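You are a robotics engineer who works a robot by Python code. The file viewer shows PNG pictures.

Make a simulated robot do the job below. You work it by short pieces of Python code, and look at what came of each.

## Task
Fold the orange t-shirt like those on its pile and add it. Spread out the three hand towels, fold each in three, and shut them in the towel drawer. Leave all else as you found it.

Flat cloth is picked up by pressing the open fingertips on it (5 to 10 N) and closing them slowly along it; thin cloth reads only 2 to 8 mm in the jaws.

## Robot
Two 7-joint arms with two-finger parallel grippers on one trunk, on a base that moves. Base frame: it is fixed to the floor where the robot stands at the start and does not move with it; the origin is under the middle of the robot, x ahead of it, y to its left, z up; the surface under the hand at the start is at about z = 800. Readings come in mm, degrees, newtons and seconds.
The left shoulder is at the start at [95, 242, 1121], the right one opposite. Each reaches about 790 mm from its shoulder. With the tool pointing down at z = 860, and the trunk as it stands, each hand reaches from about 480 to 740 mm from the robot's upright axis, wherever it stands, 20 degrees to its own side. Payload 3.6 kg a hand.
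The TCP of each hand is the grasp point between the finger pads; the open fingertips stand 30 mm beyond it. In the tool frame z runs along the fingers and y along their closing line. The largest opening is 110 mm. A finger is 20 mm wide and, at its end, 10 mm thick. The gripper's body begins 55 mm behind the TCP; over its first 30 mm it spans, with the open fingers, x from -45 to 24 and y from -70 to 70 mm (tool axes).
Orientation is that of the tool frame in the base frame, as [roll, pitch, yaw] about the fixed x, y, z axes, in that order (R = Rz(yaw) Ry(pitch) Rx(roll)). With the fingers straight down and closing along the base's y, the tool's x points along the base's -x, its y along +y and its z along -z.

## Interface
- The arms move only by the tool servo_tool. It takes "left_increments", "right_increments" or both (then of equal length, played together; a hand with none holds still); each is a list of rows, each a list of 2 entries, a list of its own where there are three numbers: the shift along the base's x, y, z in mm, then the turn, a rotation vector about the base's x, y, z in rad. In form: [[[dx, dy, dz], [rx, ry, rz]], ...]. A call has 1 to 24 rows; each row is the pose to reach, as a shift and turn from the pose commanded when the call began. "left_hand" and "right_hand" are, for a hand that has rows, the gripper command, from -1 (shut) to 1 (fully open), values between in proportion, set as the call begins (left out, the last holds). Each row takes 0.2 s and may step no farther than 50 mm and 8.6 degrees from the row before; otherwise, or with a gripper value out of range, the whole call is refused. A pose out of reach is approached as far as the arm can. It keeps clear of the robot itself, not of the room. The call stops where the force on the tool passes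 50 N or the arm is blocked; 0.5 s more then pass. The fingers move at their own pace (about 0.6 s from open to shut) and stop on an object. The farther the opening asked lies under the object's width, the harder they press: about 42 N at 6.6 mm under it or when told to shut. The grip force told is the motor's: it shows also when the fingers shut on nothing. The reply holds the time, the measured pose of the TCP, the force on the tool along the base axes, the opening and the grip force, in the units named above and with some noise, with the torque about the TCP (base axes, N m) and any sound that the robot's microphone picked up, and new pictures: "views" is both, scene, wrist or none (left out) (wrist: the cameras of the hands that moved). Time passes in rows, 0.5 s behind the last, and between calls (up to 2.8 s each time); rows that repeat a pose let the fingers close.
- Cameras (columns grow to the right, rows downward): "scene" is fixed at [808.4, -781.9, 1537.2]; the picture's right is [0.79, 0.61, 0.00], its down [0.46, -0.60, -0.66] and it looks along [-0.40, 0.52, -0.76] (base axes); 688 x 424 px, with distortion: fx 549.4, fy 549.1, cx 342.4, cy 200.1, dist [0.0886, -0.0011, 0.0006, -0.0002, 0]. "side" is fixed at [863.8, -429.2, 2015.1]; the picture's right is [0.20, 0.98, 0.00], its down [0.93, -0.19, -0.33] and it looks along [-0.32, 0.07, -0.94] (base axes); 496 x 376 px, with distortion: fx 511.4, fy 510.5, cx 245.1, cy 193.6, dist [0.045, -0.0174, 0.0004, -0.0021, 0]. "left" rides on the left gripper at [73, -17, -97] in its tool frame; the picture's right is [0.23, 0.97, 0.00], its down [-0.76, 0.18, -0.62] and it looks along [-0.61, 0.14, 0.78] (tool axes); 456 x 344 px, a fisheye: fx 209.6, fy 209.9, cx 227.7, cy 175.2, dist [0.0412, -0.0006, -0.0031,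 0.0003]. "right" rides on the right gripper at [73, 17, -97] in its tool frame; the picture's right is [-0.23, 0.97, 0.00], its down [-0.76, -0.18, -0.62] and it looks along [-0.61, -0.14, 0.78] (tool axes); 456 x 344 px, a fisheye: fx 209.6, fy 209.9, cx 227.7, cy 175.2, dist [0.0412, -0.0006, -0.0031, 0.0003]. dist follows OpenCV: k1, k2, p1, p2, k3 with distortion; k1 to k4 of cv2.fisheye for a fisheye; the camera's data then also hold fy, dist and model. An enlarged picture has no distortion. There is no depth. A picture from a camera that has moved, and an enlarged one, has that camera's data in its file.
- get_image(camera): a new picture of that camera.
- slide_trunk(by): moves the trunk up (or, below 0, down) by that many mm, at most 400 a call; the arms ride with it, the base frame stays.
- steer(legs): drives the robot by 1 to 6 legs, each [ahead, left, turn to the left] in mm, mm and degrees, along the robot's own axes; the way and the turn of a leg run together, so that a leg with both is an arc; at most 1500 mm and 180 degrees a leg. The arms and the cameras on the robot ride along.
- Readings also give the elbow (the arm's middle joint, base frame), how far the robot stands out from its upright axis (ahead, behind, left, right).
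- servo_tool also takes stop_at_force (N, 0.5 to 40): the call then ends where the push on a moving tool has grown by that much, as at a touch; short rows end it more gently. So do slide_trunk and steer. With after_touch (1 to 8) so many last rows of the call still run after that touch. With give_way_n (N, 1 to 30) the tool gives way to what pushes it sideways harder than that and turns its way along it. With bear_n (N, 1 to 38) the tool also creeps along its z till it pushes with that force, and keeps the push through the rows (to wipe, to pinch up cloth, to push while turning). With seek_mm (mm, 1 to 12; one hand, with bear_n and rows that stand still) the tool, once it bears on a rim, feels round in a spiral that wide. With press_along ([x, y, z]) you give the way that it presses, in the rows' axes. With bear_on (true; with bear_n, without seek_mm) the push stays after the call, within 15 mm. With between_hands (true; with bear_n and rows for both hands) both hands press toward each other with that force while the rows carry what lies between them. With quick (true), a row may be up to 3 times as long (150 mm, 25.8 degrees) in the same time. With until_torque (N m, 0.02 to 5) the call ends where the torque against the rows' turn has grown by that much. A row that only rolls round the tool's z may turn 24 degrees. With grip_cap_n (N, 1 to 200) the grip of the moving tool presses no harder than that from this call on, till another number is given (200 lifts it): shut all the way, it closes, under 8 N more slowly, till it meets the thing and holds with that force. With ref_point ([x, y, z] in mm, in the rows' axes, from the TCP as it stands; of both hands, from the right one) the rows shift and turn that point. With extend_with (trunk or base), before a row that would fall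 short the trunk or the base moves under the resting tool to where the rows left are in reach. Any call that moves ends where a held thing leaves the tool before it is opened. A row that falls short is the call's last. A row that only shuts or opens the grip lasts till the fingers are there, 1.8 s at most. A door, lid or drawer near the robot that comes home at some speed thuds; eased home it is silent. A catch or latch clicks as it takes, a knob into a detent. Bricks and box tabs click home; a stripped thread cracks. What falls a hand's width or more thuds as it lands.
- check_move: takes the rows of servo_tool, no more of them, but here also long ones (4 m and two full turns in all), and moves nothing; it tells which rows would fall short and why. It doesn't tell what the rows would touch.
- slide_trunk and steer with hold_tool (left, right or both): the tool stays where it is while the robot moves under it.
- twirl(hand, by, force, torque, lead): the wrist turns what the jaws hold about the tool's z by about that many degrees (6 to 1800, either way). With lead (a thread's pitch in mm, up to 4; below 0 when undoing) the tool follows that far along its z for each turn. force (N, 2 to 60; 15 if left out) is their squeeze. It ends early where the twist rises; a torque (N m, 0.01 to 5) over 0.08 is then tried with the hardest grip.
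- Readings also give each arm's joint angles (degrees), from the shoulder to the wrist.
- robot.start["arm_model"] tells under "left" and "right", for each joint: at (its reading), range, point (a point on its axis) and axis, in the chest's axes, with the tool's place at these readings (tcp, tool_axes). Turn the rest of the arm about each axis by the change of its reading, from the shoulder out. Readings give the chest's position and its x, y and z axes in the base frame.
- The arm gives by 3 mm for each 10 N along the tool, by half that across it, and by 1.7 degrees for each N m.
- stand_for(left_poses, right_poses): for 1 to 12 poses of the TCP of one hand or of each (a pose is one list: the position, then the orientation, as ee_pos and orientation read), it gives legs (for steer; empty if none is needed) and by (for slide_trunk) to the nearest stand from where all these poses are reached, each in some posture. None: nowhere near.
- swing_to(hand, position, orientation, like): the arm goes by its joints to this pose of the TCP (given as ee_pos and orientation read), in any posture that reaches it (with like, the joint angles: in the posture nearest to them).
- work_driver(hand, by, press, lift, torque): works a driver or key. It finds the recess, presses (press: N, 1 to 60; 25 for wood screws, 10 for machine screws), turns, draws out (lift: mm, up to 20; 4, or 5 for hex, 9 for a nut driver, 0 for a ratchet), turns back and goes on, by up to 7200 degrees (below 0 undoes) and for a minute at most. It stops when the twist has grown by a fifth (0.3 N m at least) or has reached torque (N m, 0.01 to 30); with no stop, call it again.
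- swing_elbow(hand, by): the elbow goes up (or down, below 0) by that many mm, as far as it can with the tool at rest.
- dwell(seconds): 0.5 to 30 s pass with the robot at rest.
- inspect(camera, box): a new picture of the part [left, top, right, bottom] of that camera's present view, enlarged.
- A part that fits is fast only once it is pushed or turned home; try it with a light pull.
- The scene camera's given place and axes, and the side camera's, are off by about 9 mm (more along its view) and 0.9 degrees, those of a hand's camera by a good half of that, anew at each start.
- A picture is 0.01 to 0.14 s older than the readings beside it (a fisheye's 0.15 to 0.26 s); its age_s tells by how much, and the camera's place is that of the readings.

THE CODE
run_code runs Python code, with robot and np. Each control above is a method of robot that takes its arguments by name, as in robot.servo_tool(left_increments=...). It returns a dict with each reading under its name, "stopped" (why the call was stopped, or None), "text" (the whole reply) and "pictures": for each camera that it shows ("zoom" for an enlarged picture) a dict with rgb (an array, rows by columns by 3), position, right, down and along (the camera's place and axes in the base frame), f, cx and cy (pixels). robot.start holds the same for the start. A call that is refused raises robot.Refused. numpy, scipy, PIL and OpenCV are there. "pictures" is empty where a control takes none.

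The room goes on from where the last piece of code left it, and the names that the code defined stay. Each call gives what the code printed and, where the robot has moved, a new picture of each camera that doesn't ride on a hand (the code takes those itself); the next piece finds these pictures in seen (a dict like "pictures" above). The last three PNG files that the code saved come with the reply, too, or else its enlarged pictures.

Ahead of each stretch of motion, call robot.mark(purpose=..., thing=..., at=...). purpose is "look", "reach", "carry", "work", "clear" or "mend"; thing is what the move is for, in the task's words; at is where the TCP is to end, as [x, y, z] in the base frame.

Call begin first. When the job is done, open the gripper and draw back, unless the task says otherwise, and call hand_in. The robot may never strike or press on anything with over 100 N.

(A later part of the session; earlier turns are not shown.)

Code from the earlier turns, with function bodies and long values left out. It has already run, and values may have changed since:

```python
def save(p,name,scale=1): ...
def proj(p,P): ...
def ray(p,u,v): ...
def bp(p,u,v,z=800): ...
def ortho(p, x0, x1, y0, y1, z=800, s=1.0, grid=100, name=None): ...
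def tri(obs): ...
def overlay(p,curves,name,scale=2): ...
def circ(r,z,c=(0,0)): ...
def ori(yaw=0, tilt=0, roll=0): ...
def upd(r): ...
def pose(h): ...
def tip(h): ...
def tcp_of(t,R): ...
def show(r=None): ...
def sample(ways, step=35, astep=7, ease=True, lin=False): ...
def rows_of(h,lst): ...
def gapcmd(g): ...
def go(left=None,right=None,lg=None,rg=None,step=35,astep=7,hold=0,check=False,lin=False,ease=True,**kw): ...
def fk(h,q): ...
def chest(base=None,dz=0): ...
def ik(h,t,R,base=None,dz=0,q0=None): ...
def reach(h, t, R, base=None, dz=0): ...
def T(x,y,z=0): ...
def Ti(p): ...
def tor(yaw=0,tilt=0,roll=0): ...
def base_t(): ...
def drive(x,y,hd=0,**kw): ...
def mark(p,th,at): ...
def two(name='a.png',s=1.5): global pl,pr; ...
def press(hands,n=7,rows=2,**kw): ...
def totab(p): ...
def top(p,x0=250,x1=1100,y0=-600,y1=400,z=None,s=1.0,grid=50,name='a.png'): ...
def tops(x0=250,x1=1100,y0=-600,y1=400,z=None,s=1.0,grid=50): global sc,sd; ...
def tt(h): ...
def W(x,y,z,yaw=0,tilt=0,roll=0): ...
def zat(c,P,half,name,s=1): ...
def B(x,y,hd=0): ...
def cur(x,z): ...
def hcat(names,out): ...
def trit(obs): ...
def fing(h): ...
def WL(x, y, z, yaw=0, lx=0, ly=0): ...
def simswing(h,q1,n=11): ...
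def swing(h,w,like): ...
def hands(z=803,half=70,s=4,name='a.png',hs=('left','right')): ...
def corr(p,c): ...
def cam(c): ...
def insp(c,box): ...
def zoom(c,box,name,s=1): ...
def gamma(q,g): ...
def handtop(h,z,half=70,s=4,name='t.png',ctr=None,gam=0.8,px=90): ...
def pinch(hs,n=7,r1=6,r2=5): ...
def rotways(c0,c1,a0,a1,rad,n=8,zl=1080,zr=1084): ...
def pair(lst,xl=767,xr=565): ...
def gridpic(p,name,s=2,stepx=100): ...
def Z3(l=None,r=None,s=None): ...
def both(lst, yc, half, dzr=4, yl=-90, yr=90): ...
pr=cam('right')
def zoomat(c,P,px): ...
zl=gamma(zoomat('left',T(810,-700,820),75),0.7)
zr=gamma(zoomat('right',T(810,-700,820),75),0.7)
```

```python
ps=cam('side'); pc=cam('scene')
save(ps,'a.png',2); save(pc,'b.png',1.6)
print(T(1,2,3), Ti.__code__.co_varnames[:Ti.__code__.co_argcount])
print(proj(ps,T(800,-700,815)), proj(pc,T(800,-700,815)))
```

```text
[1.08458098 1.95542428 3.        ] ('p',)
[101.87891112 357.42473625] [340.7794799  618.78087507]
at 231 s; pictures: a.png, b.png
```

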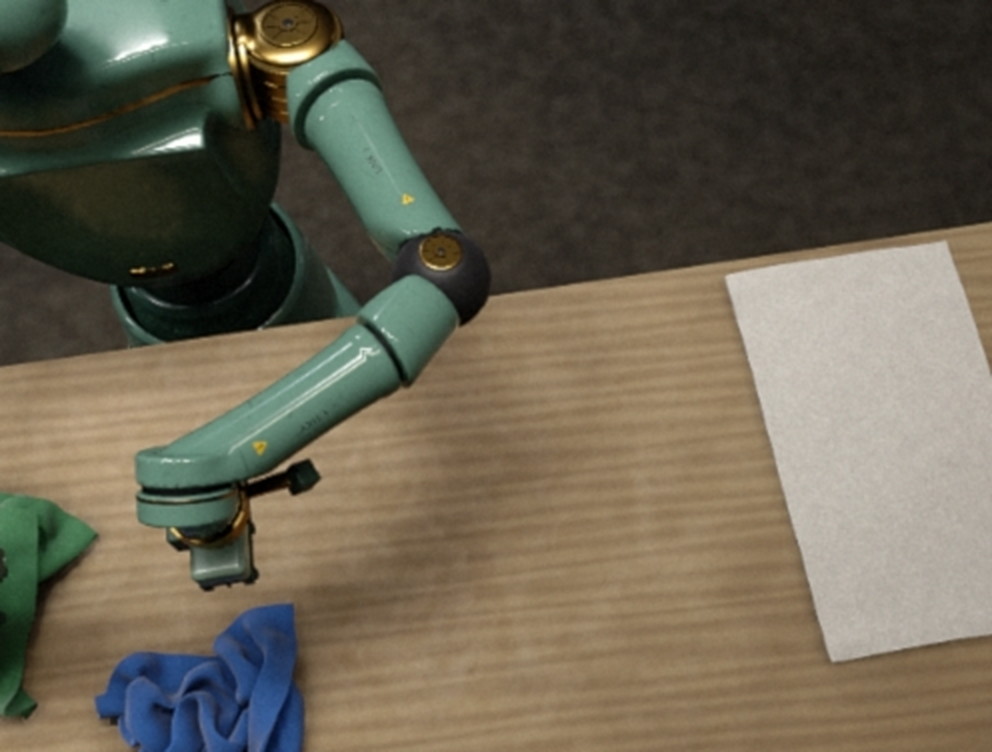

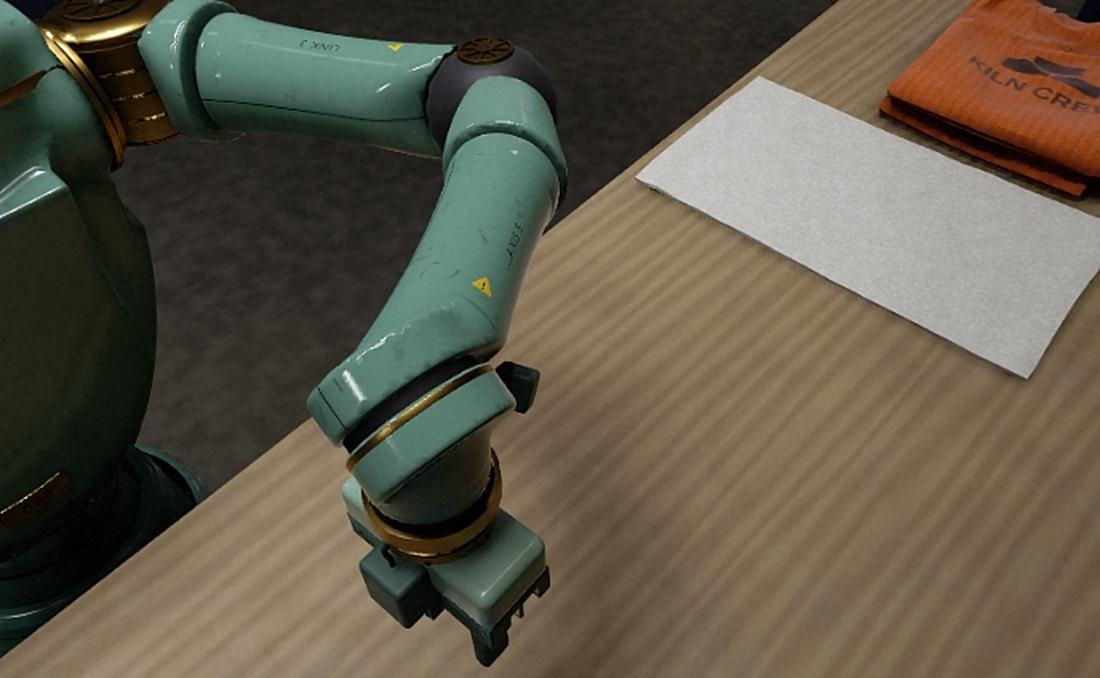

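```python
zs=zoom('side',[35,286,165,376],'a.png',2)
print(zs['rgb'].shape)
for n,(p,u,v) in dict(c1=(zl,115/2,27/2),c2=(zr,557/2,100/2),c3=(zl,522/2,593/2),c3r=(zr,262/2,382/2)).items():
    print(n, np.round(Ti(bp(p,u,v,803)),1))
print(trit([(zl,522/2,593/2),(zr,262/2,382/2)]))
print(trit([(zl,605/2,487/2),(zr,317/2,452/2)]))
top(zl,620,960,-880,-540,803,2.6,20,'b.png')
top(zr,620,960,-880,-540,803,2.6,20,'c.png')
```

```text
(375, 496, 3)
c1 [ 685.9 -586.5  803. ]
c2 [ 751.2 -818.6  803. ]
c3 [ 898.7 -750.7  803. ]
c3r [ 904.4 -737.3  803. ]
(array([ 892.2, -744.2,  813.2]), [2.0, 2.0])
(array([ 905.3, -699. ,  800. ]), [0.9, 0.9])
at 231 s; pictures: a.png, b.png, c.png
```

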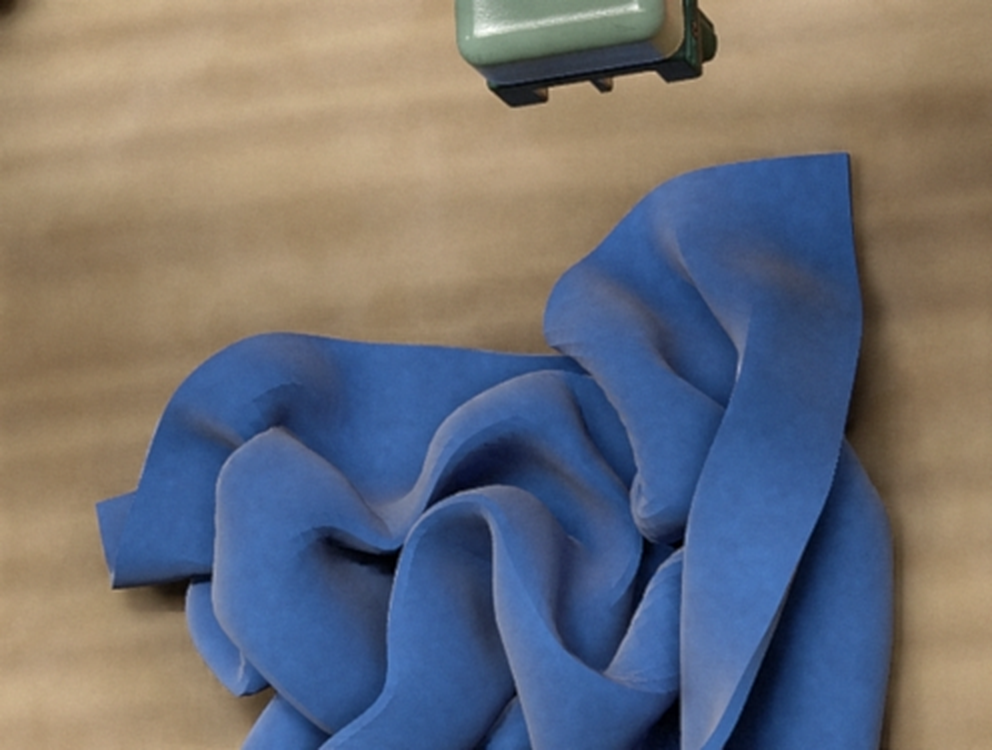

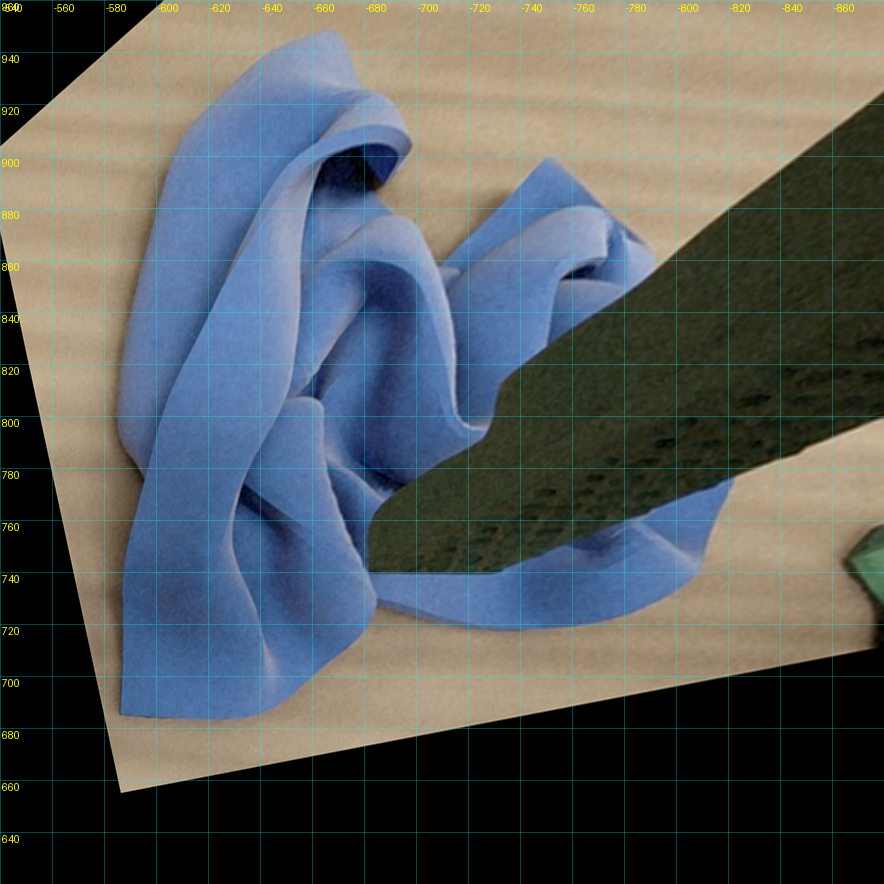

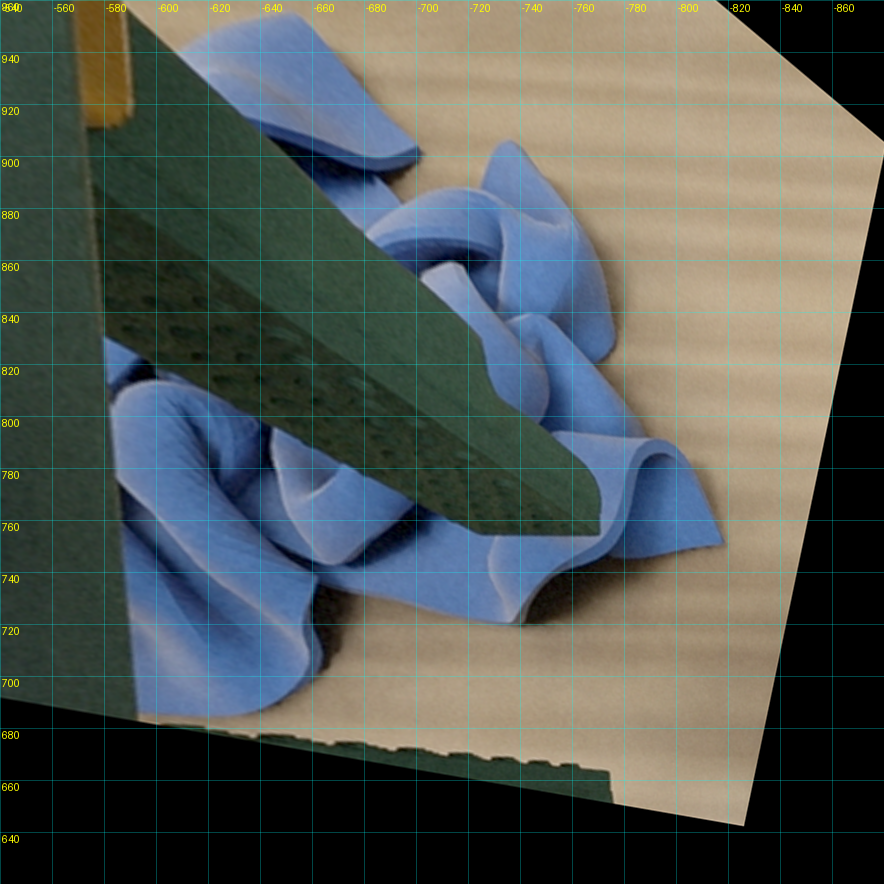

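```python
print('side c1',np.round(Ti(bp(zs,848/2,153/2,803)),1),'side c2',np.round(Ti(bp(zs,96/2,502/2,803)),1))
import copy
def shifted(p,d):
    q=dict(p); q['position']=np.array(p['position'],float)+T(*d); return q
d1=np.array([685.9,-586.5,803])-Ti(bp(zs,848/2,153/2,803)); print(d1)
zs2=shifted(zs,d1)
print(trit([(zs2,96/2,502/2),(zr,557/2,100/2)]))
def dens(pts,n=20):
    pts=np.array(pts,float); return np.concatenate([np.linspace(a,b,n,endpoint=False) for a,b in zip(pts[:-1],pts[1:])])
sc=dens([(115,585),(122,540),(137,490),(150,450),(170,405),(200,365),(240,340),(285,333),(350,342),(560,355)])
for uv in [(473,190),(485,212),(520,220),(570,222),(610,232),(660,278),(700,296),(730,305),(740,380)]:
    rs=[trit([(zs2,u/2,v/2),(zr,uv[0]/2,uv[1]/2)]) for u,v in sc]
    i=int(np.argmin([r[1][0] for r in rs])); print(uv,sc[i].round(),rs[i])
zg=zoom('side',[0,225,110,376],'a.png',2)
```

```text
side c1 [ 692.9 -593.7  803. ] side c2 [ 758.7 -822.   803. ]
[-6.99231691  7.18847645  0.        ]
(array([ 752. , -816.8,  799.1]), [0.9, 0.9])
(473, 190) [115. 585.] (array([ 778.2, -803.7,  822.9]), [0.7, 0.7])
(485, 212) [117. 569.] (array([ 774.1, -799.7,  830.4]), [0.1, 0.1])
(520, 220) [125. 530.] (array([ 763.7, -796.4,  832.6]), [0.1, 0.1])
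(570, 222) [141. 478.] (array([ 749.9, -792. ,  830.8]), [0.0, 0.0])
(610, 232) [156. 436.] (array([ 739. , -786.9,  831.4]), [0.1, 0.1])
(660, 278) [190. 379.] (array([ 725.6, -773.9,  840.3]), [0.1, 0.1])
(700, 296) [232. 345.] (array([ 717.4, -762.8,  835.5]), [0.1, 0.1])
(730, 305) [318. 338.] (array([ 716.2, -744.9,  813.4]), [0.0, 0.0])
(740, 380) [455. 348.] (array([ 724.6, -707.6,  803.5]), [0.0, 0.0])
at 231 s; pictures: a.png
```

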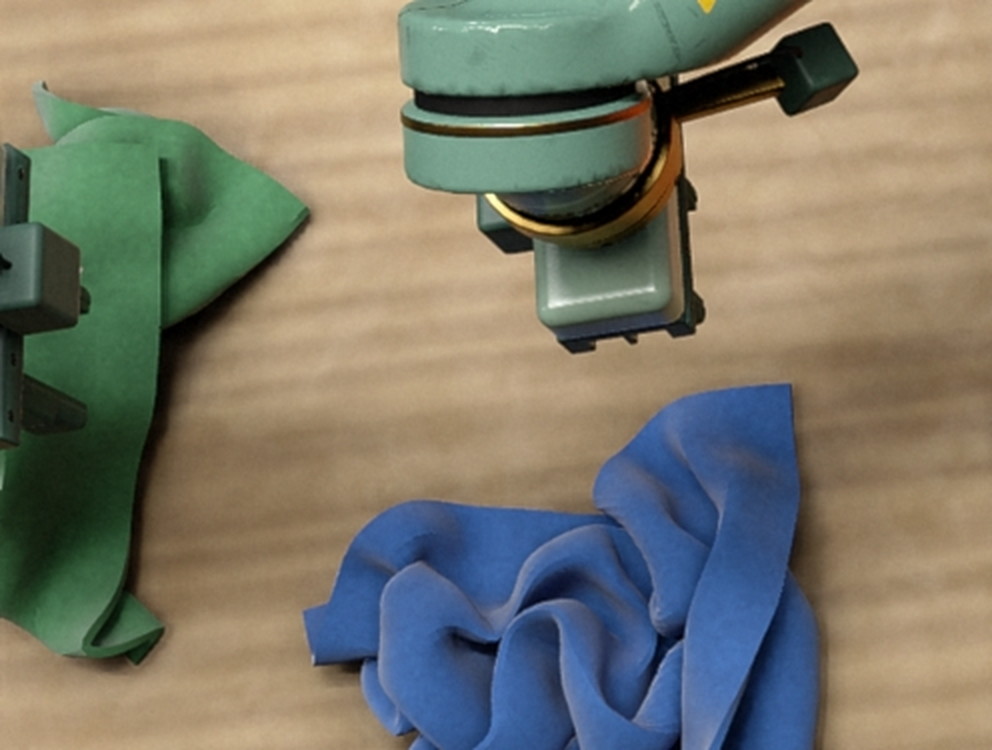

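```python
mark('reach','blue hand towel, corner',T(702,-607,828))
r=go(left=[WL(690,-605,880,-90,2),WL(702,-607,832,-90,0)],lg=36)
show(); hands(803,hs=('left',))
```

```text
t 232.5 stopped None base [54.6, -726.1, -2.2] chest [131.3, -725.8, 1124.0]
  left tip [ 674.9 -636.9  831.6] ori [180.0, -0.2, 87.3] F [-0.1, -0.3, 0.3] gap 36.1 0.0 q [92, 16, -85, 63, 114, -107, -10] elb [465, -438, 1068]
  right tip [ 620.6 -878.5  984.8] ori [-175.1, 0.1, -92.6] F [-0.7, -0.5, -0.3] gap 35.9 0.1 q [101, 27, -73, 87, 131, -131, 16] elb [427, -1095, 1124]
at 232 s; pictures: scene, side, a.png
```

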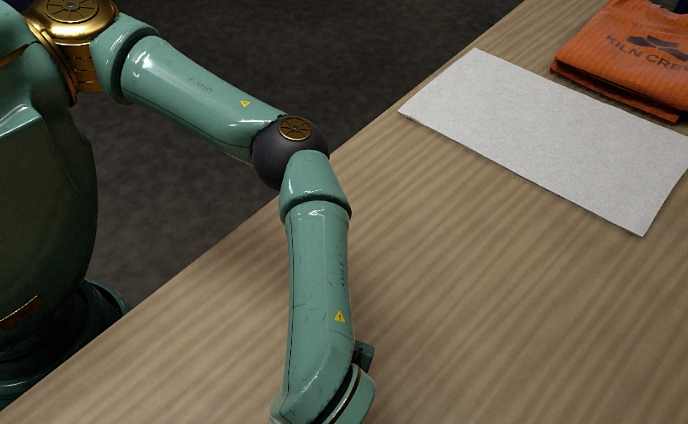

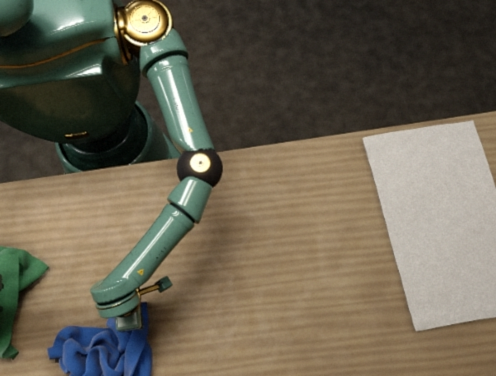

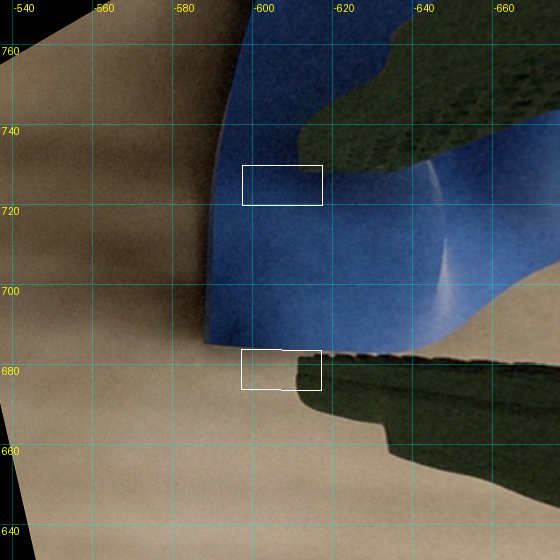

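```python
mark('reach','blue hand towel, corner',T(703,-608,799))
r=go(left=[WL(703,-608,808,-90,0)])
r=pinch(['left'])
show(); two('a.png')
```

```text
pressed [('left', array([ 703.4, -607.5,  799.3]), [-0.2, 0.1, 7.4])]
gap [('left', 4.6, 31.7)]
t 236.4 stopped None base [54.6, -726.1, -2.2] chest [131.0, -726.0, 1124.0]
  left tip [ 677.  -637.4  799.2] ori [179.8, 0.0, 87.8] F [0.5, -0.4, 7.2] gap 4.6 31.7 q [88, 15, -84, 60, 109, -103, -12] elb [462, -445, 1050]
  right tip [ 620.2 -878.7  984.9] ori [-175.1, 0.1, -92.6] F [-0.5, -0.6, 0.5] gap 35.9 0.1 q [101, 27, -73, 87, 131, -131, 16] elb [427, -1095, 1124]
at 236 s; pictures: scene, side, a.png
```

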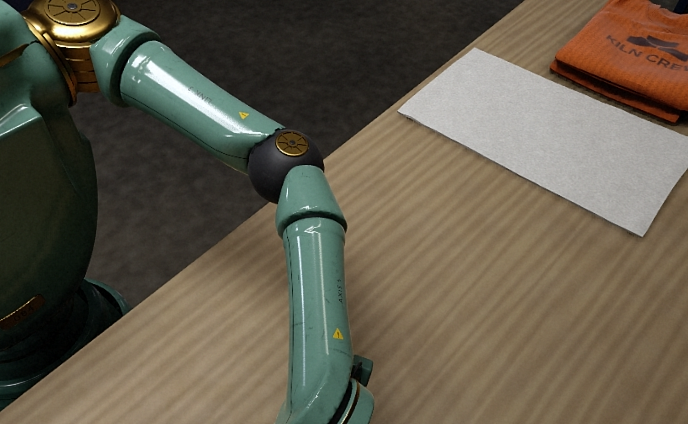

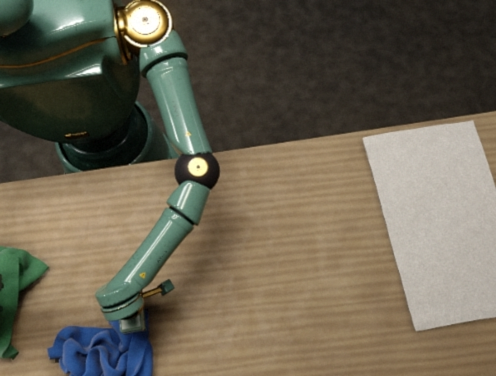

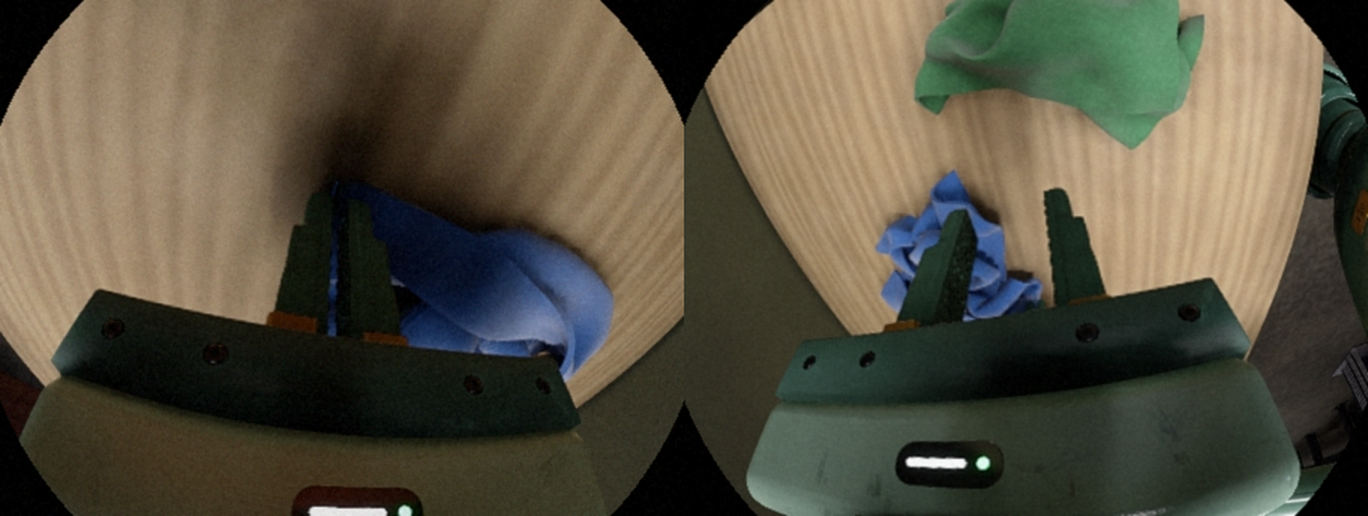

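```python
mark('work','blue hand towel, draw out of its heap',T(590,-470,1030))
r=go(left=[WL(700,-603,860,-90,3),WL(655,-545,960,-90,12),WL(590,-470,1030,-90,20)],grip_cap_n=200,step=30)
show(); two('a.png'); zs=zoom('side',[30,220,236,376],'b.png',2)
```

```text
t 239.3 stopped None base [54.6, -726.1, -2.2] chest [131.5, -726.0, 1123.9]
  left tip [ 569.3 -494.7 1027. ] ori [160.2, 0.1, 87.6] F [0.1, 0.0, -0.5] gap 4.6 29.7 q [112, 57, -80, 119, 125, -116, 10] elb [359, -247, 1160]
  right tip [ 620.6 -878.6  984.5] ori [-175.1, 0.1, -92.6] F [-0.7, -0.6, 0.2] gap 35.9 0.0 q [101, 27, -73, 87, 131, -131, 16] elb [427, -1095, 1124]
at 240 s; pictures: scene, side, a.png, b.png
```

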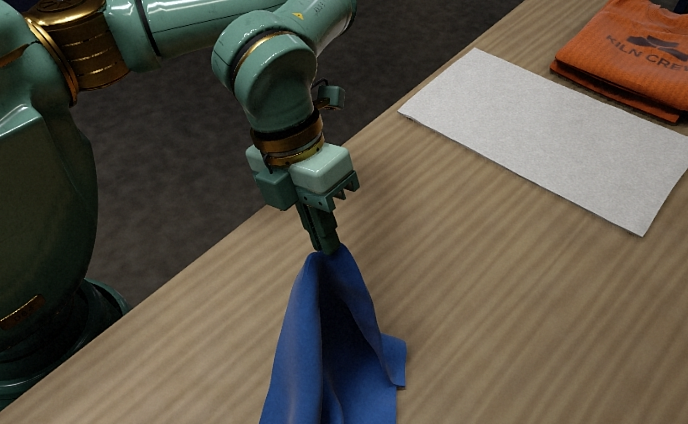

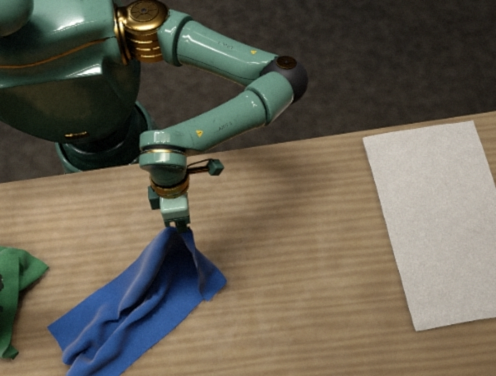

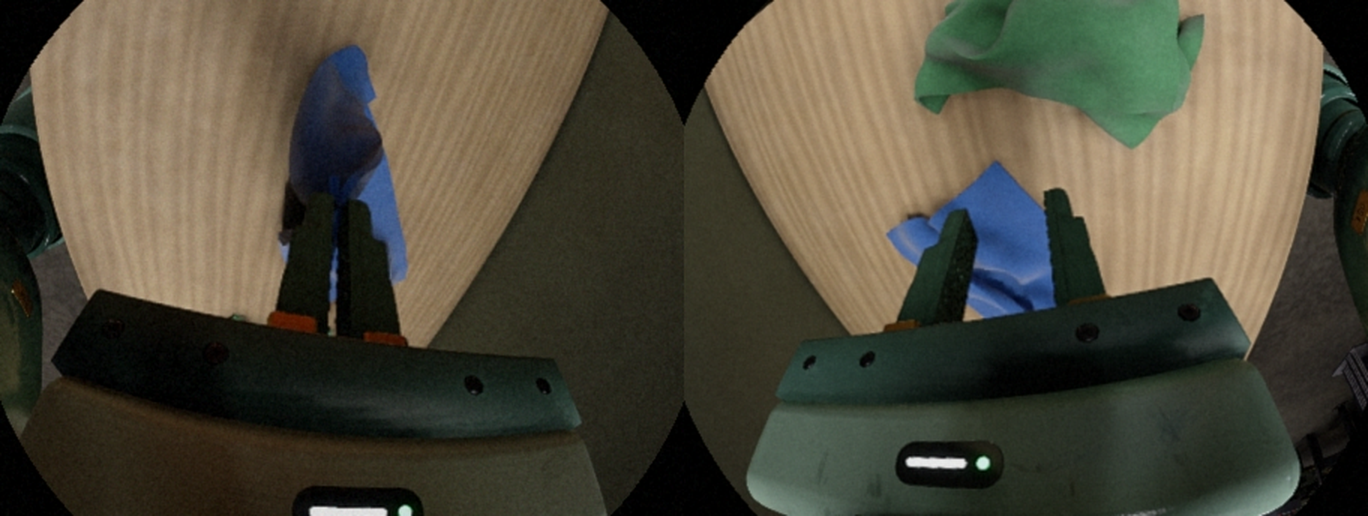

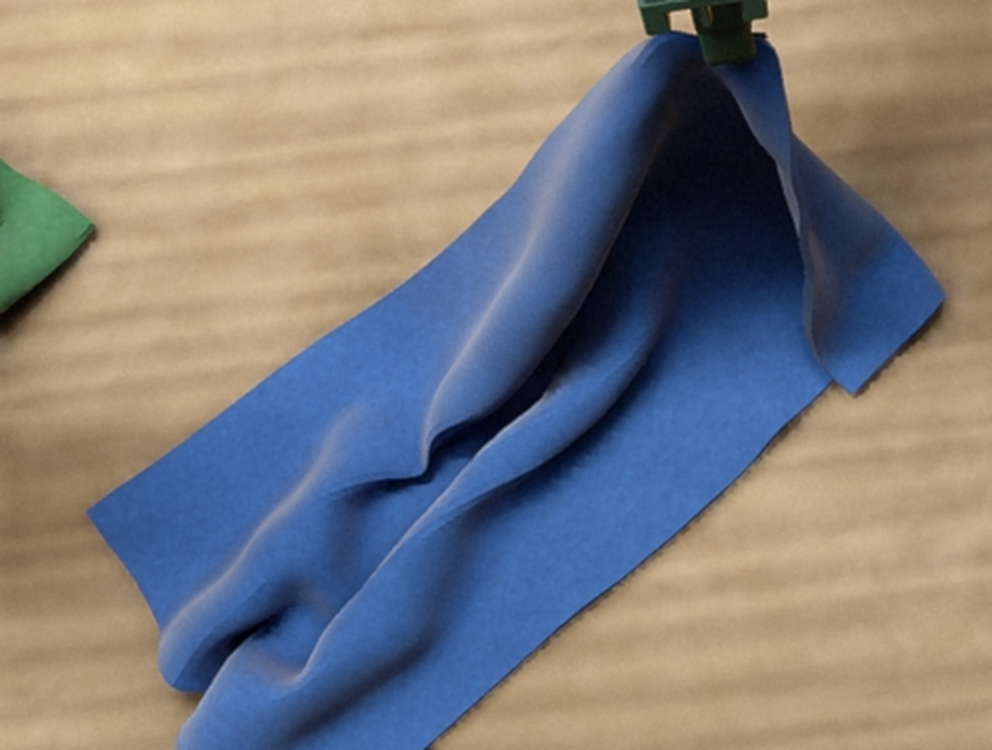

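```python
top(pr,660,860,-880,-680,803,4,20,'a.png')
print(reach('left',*WL(833,-60,818,-180,20,20),base=B(60,0,-35)))
for hd in (-20,-30,-40):
  for xb in (40,80):
    for yb in (-100,0,100):
        out=[]
        for (y,z) in [(-190,960),(-60,818)]:
            out.append(reach('left',*WL(833,y,z,-180,22,15),base=B(xb,yb,hd)))
            out.append(reach('right',*WL(382,y,z,0,0,15),base=B(xb,yb,hd)))
        print(hd,xb,yb,[ (o if not isinstance(o,tuple) else o[0]) for o in out])
```

```text
569
-20 40 -100 [641, 354, 590, 420]
-20 40 0 [700, 337, 633, 372]
-20 40 100 [767, 349, 688, 347]
-20 80 -100 [608, 317, 553, 389]
-20 80 0 [669, 298, 599, 337]
-20 80 100 [739, 311, 657, 309]
-30 40 -100 [596, 396, 549, 455]
-30 40 0 [654, 381, 590, 412]
-30 40 100 [721, 392, 643, 390]
-30 80 -100 [563, 358, 512, 422]
-30 80 0 [624, 342, 556, 375]
-30 80 100 [694, 354, 612, 351]
-40 40 -100 [555, 436, 514, 487]
-40 40 0 [611, 424, 550, 449]
-40 40 100 [676, 437, 601, 431]
-40 80 -100 [521, 397, 476, 453]
-40 80 0 [580, 385, 515, 412]
-40 80 100 [648, 398, 569, 393]
at 240 s; pictures: a.png
```

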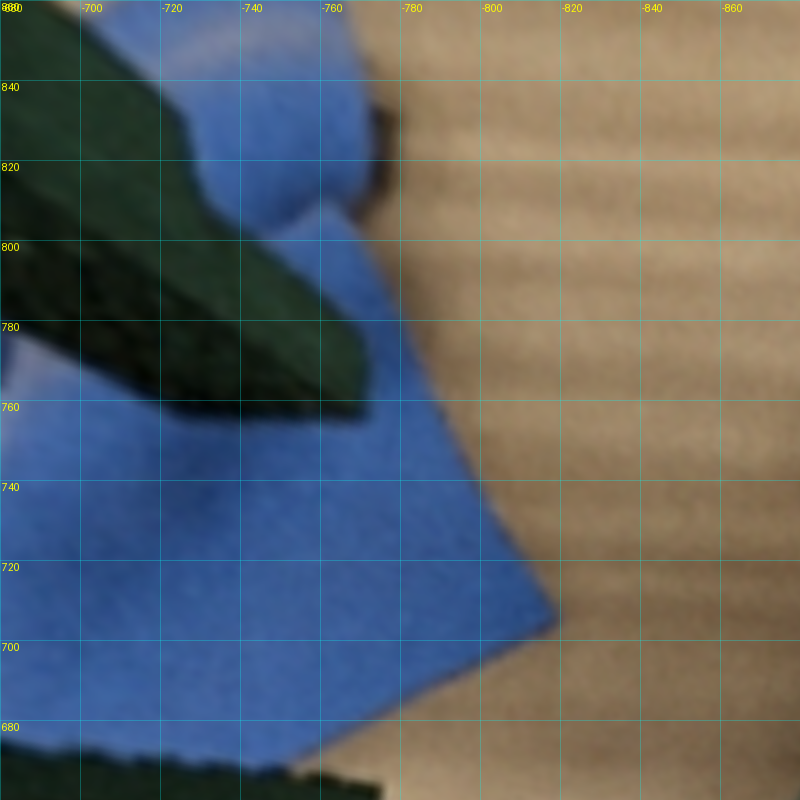

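```python
print(WL(700,-800,830,118), B(80,-60,-35), base_t())
mark('reach','blue hand towel, second corner',T(710,-792,834))
r=go(right=[WL(690,-815,900,108,2),WL(709.7,-792,834,118,0)],rg=36)
show(); hands(803,hs=('right',))
```

```text
(array([ 665.16210493, -829.19200079,  830.        ]), Rotation.from_matrix(array([[ 4.31298587e-01, -9.02209249e-01, -1.10488767e-16],
                            [-9.02209249e-01, -4.31298587e-01, -5.28188434e-17],
                            [-1.23259516e-32,  1.22464680e-16, -1.00000000e+00]]))) [np.float64(77.36202029166446), np.float64(-63.36495732178864), -37.45] [ 8.55890770e+01 -7.23102261e+02  2.50000000e-01]
t 241.5 stopped None base [54.6, -726.1, -2.2] chest [131.4, -725.8, 1123.9]
  left tip [ 568.8 -494.4 1026.4] ori [160.2, 0.1, 87.6] F [-0.1, -0.2, -0.4] gap 4.6 30.5 q [112, 57, -80, 120, 125, -116, 10] elb [358, -246, 1160]
  right tip [ 675.3 -821.3  834.2] ori [180.0, 0.1, -64.4] F [-0.9, -0.5, 0.6] gap 35.9 0.2 q [84, 7, -65, 56, 103, -120, -34] elb [441, -991, 1032]
at 241 s; pictures: scene, side, a.png
```

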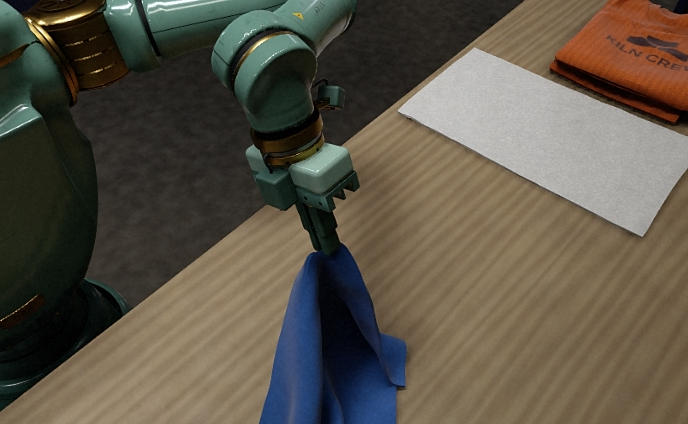

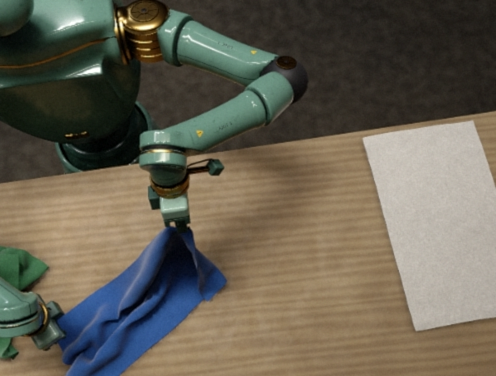

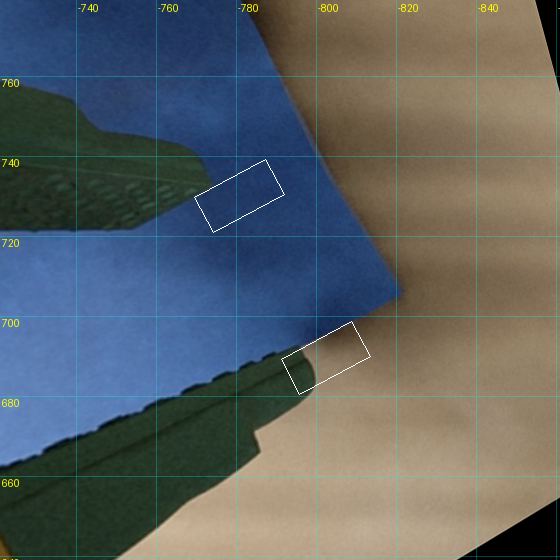

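```python
mark('reach','blue hand towel, second corner',T(711,-792,803))
r=go(right=[WL(711,-792,812,118,0)])
r=pinch(['right'])
show(); two('a.png')
from scipy.spatial.transform import Rotation as Rot
def rel(wp,bt):
    """waypoint meant for planned base bt (table frame x,y,hd) -> same robot-relative pose at the present base"""
    b1=B(*bt); b0=B(*base_t())
    Rz=Rot.from_euler('z',b0[2]-b1[2],degrees=True)
    t=Rz.apply(wp[0]-np.array([b1[0],b1[1],0]))+np.array([b0[0],b0[1],0])
    return (t,Rz*wp[1])
bt=(80,-70,-35)
for w in [WL(833,-190,1100,-180,35,20),WL(385,-190,1100,0,10,20),WL(833,-60,818,-180,22,15),WL(385,-60,818,0,0,15)]:
    print(np.round(Ti(rel(w,bt)[0])))
```

```text
pressed [('right', array([ 710.6, -792.5,  803.8]), [0.7, -1.3, 6.3])]
gap [('right', 3.9, 14.1)]
t 249.8 stopped None base [54.6, -726.1, -2.2] chest [130.9, -725.6, 1124.0]
  left tip [ 568.5 -494.2 1026.9] ori [160.2, 0.1, 87.6] F [-0.4, -0.4, -0.4] gap 4.6 30.2 q [112, 57, -80, 120, 125, -116, 10] elb [358, -246, 1160]
  right tip [ 676.3 -821.8  803.7] ori [-179.7, -0.2, -64.6] F [-0.9, -0.4, 7.5] gap 3.9 14.1 q [81, 6, -65, 54, 98, -115, -38] elb [437, -986, 1017]
[ 770. -387. 1100.]
[ 404. -645. 1100.]
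[ 695. -280.  818.]
[ 329. -539.  818.]
at 250 s; pictures: scene, side, a.png
```

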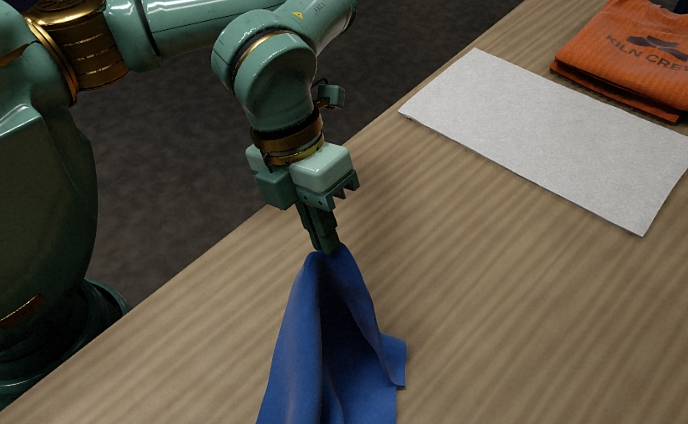

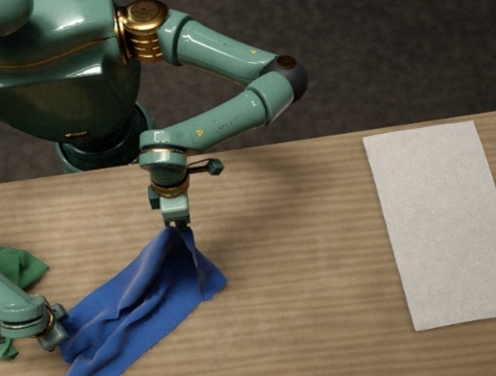

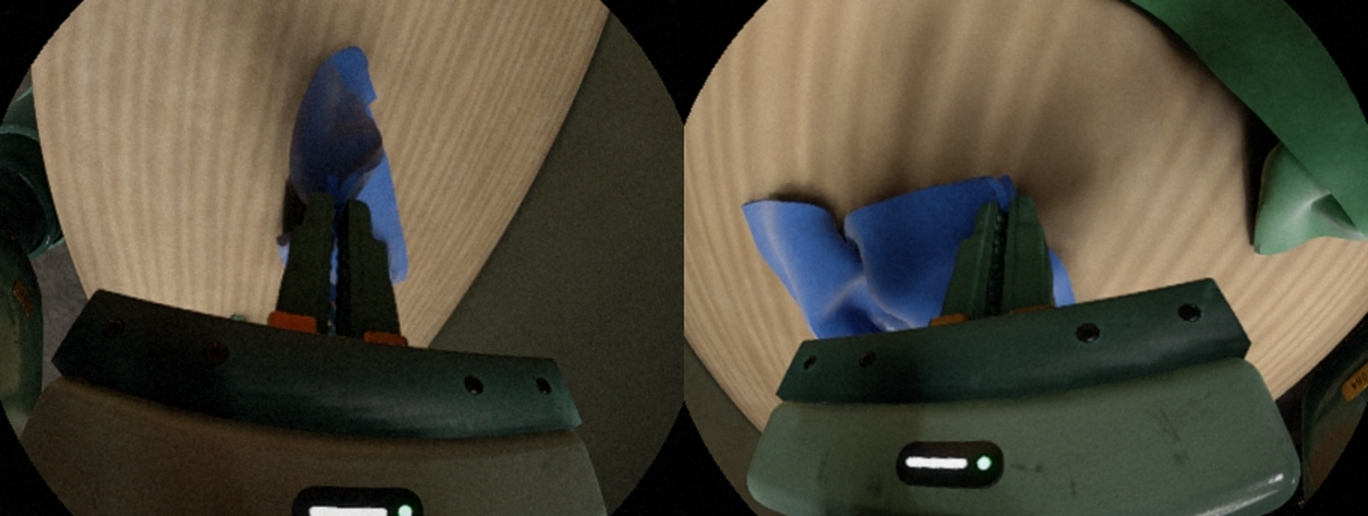

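```python
def pair(M,phi,sp,zl,zr,ll=(0,0),lr=(0,0)):
    u=np.array([np.cos(np.radians(phi)),np.sin(np.radians(phi))])*sp/2
    return WL(M[0]+u[0],M[1]+u[1],zl,phi-180,*ll), WL(M[0]-u[0],M[1]-u[1],zr,phi,*lr)
bt=(72,-35,-22)
lay=[pair((606,-335),0,446,1125,1129,(58,-35),(10,35)),
     pair((606,-265),0,446,1025,1029,(46,-15),(5,32)),
     pair((606,-185),0,446,950,954,(36,0),(0,30)),
     pair((606,-115),0,446,872,876,(27,10),(0,28)),
     pair((606,-67),0,446,818,822,(20,15),(0,25))]
lift=[pair((650,-625),102,400,1065,920,(25,0),(8,0)),
      pair((665,-660),75,432,1115,1080,(45,0),(25,5)),
      pair((685,-720),45,440,1125,1129,(55,-10),(15,20)),
      (rel(lay[0][0],bt),rel(lay[0][1],bt))]
print([np.round(Ti(w[0])) for w in lift[-1]],[reach('left',*a,base=B(*bt)) for a,b in lay],[reach('right',*b,base=B(*bt)) for a,b in lay])
r=go(left=[a for a,b in lift],right=[b for a,b in lift],check=True,step=45); print(r['text'])
allp=lift+[(rel(a,bt),rel(b,bt)) for a,b in lay[1:]]
r=go(left=[a for a,b in allp],right=[b for a,b in allp],check=True,step=70,astep=12); print(r['text'])
```

```text
[array([ 900., -714., 1125.]), array([ 487., -883., 1129.])] [568, 561, 563, 572, 586] [377, 323, 312, 324, 352]
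19 rows: every row is in reach
every row is in reach
18 rows: every row is in reach
every row is in reach
at 250 s; pictures: scene, side
```

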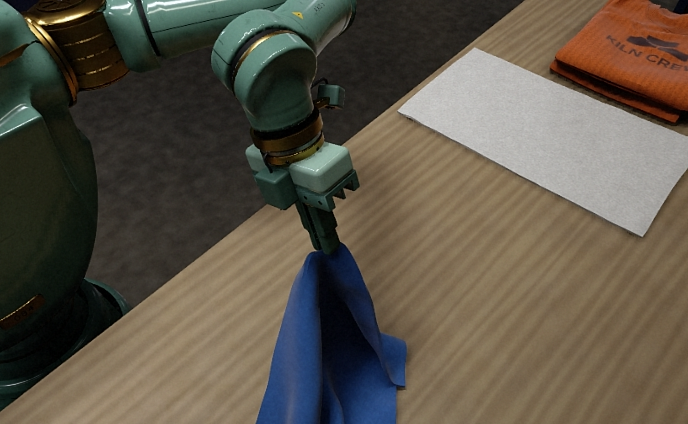

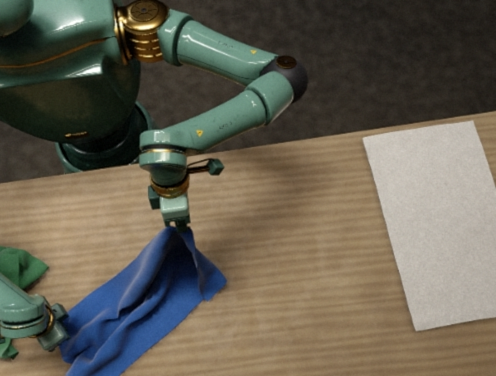

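```python
lay=[pair((606,-328),2,441,1120,1124,(45,-35),(10,30)),
     pair((606,-262),1,443,1025,1029,(40,-15),(5,30)),
     pair((606,-185),0,445,950,954,(35,0),(0,30)),
     pair((606,-115),0,446,872,876,(27,10),(0,28)),
     pair((606,-67),0,446,818,822,(21,14),(0,25))]
lift=[pair((650,-625),102,400,1065,920,(25,0),(8,0)),
      pair((665,-660),75,430,1115,1080,(42,0),(25,5)),
      pair((685,-720),45,438,1125,1129,(48,-8),(15,20)),
      (rel(lay[0][0],bt),rel(lay[0][1],bt))]
print([reach('left',*a,base=B(*bt)) for a,b in lay])
r=go(left=[a for a,b in lift],right=[b for a,b in lift],check=True,step=40)
if 'every row' in r['text']:
    mark('work','blue hand towel, lift to hang',lift[-1][0][0])
    r=go(left=[a for a,b in lift],right=[b for a,b in lift],step=40,grip_cap_n=200)
    show(); two('a.png')
```

```text
[582, 570, 565, 572, 581]
19 rows: every row is in reach
t 254.3 stopped None base [54.6, -726.1, -2.2] chest [131.4, -726.1, 1123.8]
  left tip [ 861.6 -739.6 1119.6] ori [143.4, -43.8, 22.2] F [-0.6, -0.3, -0.1] gap 2.5 42.1 q [107, 2, -65, 42, 78, -67, -113] elb [469, -511, 1157]
  right tip [ 451.8 -903.5 1120.4] ori [150.0, 11.3, -158.5] F [-0.2, 1.2, 0.6] gap 3.7 13.2 q [116, 59, -70, 115, 162, -106, 73] elb [307, -1228, 1175]
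at 254 s; pictures: scene, side, a.png
```

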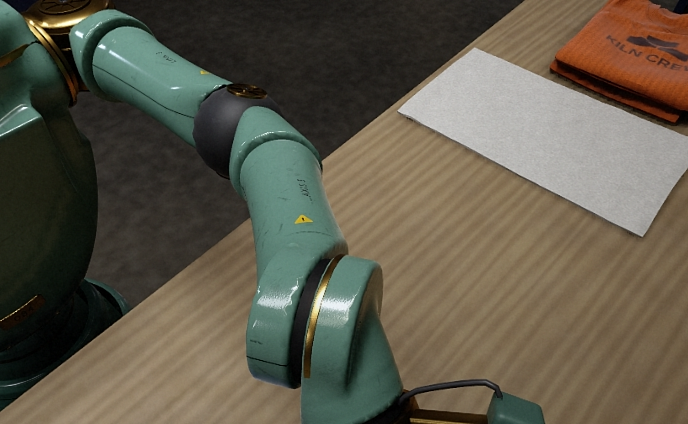

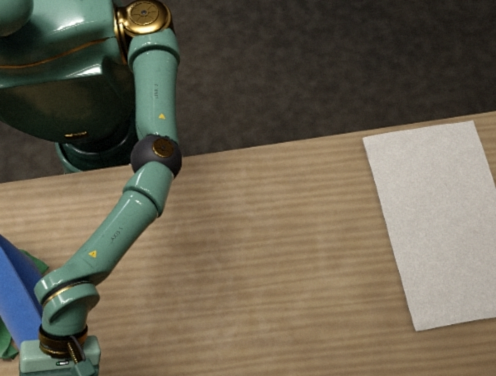

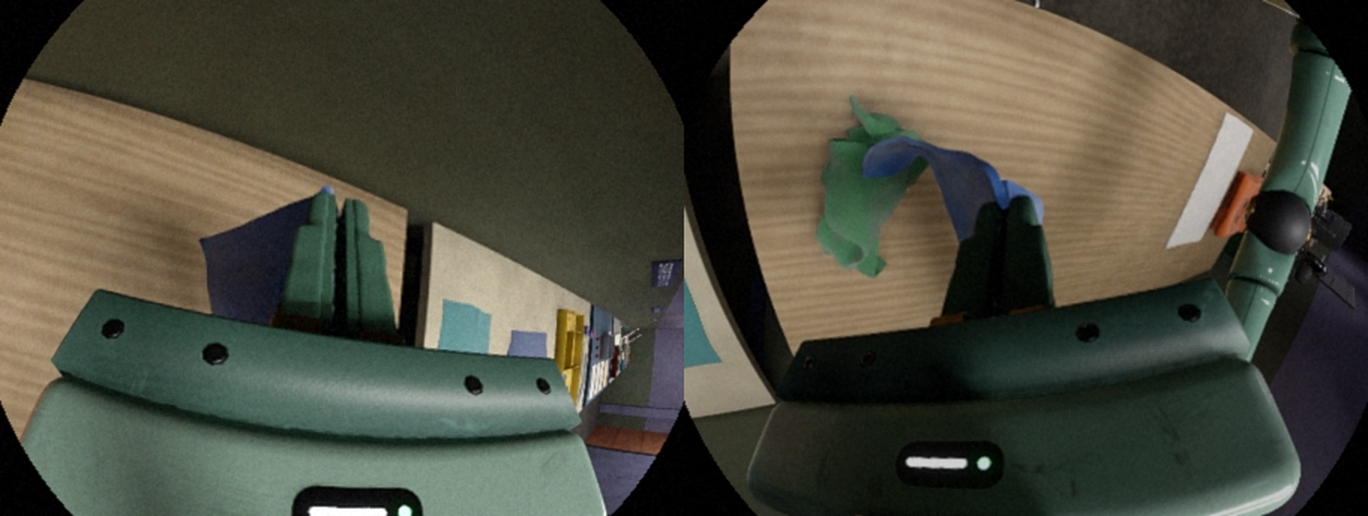

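```python
a=insp('left',[150,90,290,196]); b=insp('right',[130,70,270,176])
save(gamma(a,0.7),'a.png',2); save(gamma(b,0.7),'b.png',2)
```

```text
at 256 s; pictures: a.png, b.png
```

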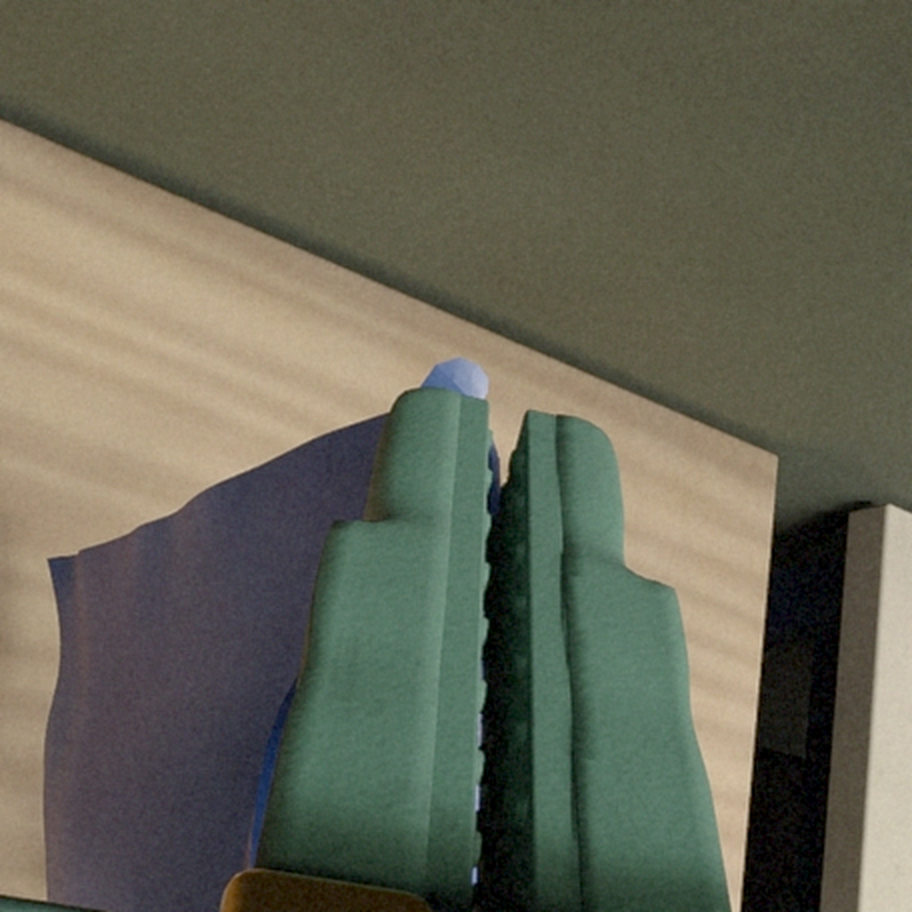

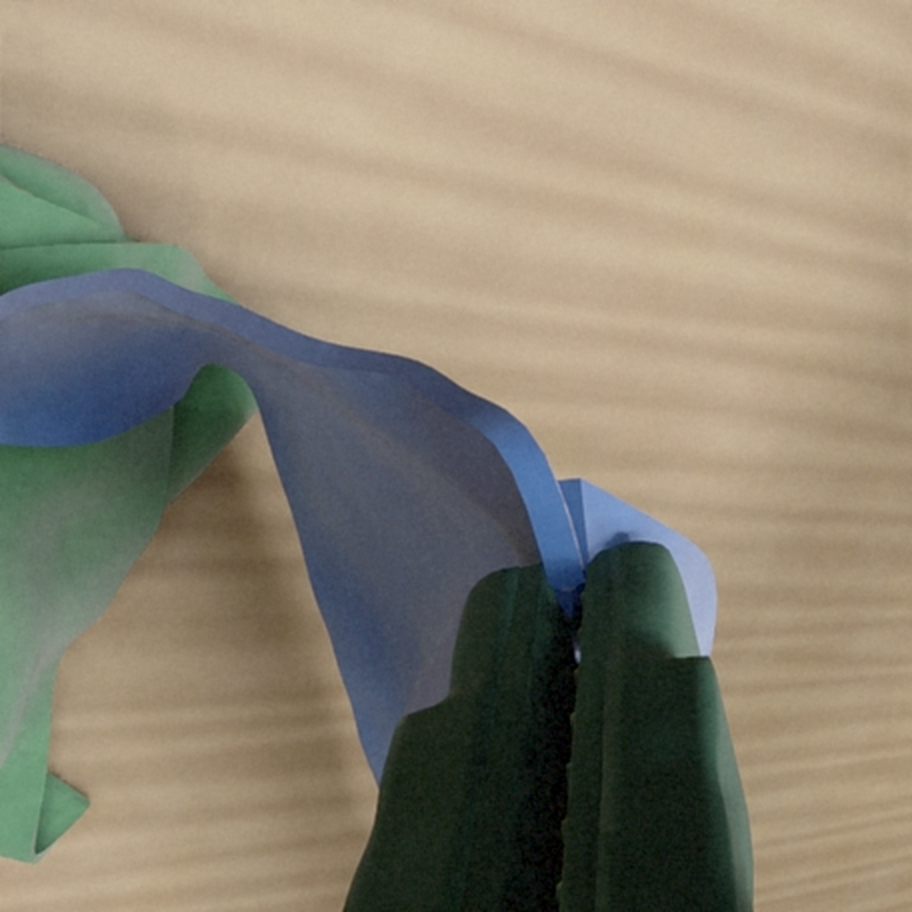

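```python
mark('carry','blue hand towel',lay[0][0][0])
r=drive(*bt)
show(); print(base_t(), tt('left'), tt('right')); two('a.png')
```

```text
drive -> [ 73.8 -18.1 -21.4] None
t 260.0 stopped None base [73.0, -21.2, -23.9] chest [138.4, -54.7, 1123.9]
  left tip [ 811.  -338.9 1119.1] ori [143.6, -43.7, -0.2] F [-1.2, 0.2, 0.2] gap 2.5 42.4 q [107, 2, -65, 41, 78, -67, -114] elb [532, 20, 1157]
  right tip [ 369.8 -338.3 1120.8] ori [150.0, 11.3, 179.7] F [-0.3, 1.4, 0.5] gap 3.5 12.9 q [116, 59, -70, 115, 162, -106, 73] elb [115, -586, 1175]
[ 73.83951894 -18.06005102 -21.45      ] [ 824.76447608 -303.88181797 1119.14264686] [ 383.89393598 -322.21087179 1120.82288383]
at 260 s; pictures: scene, side, a.png
```

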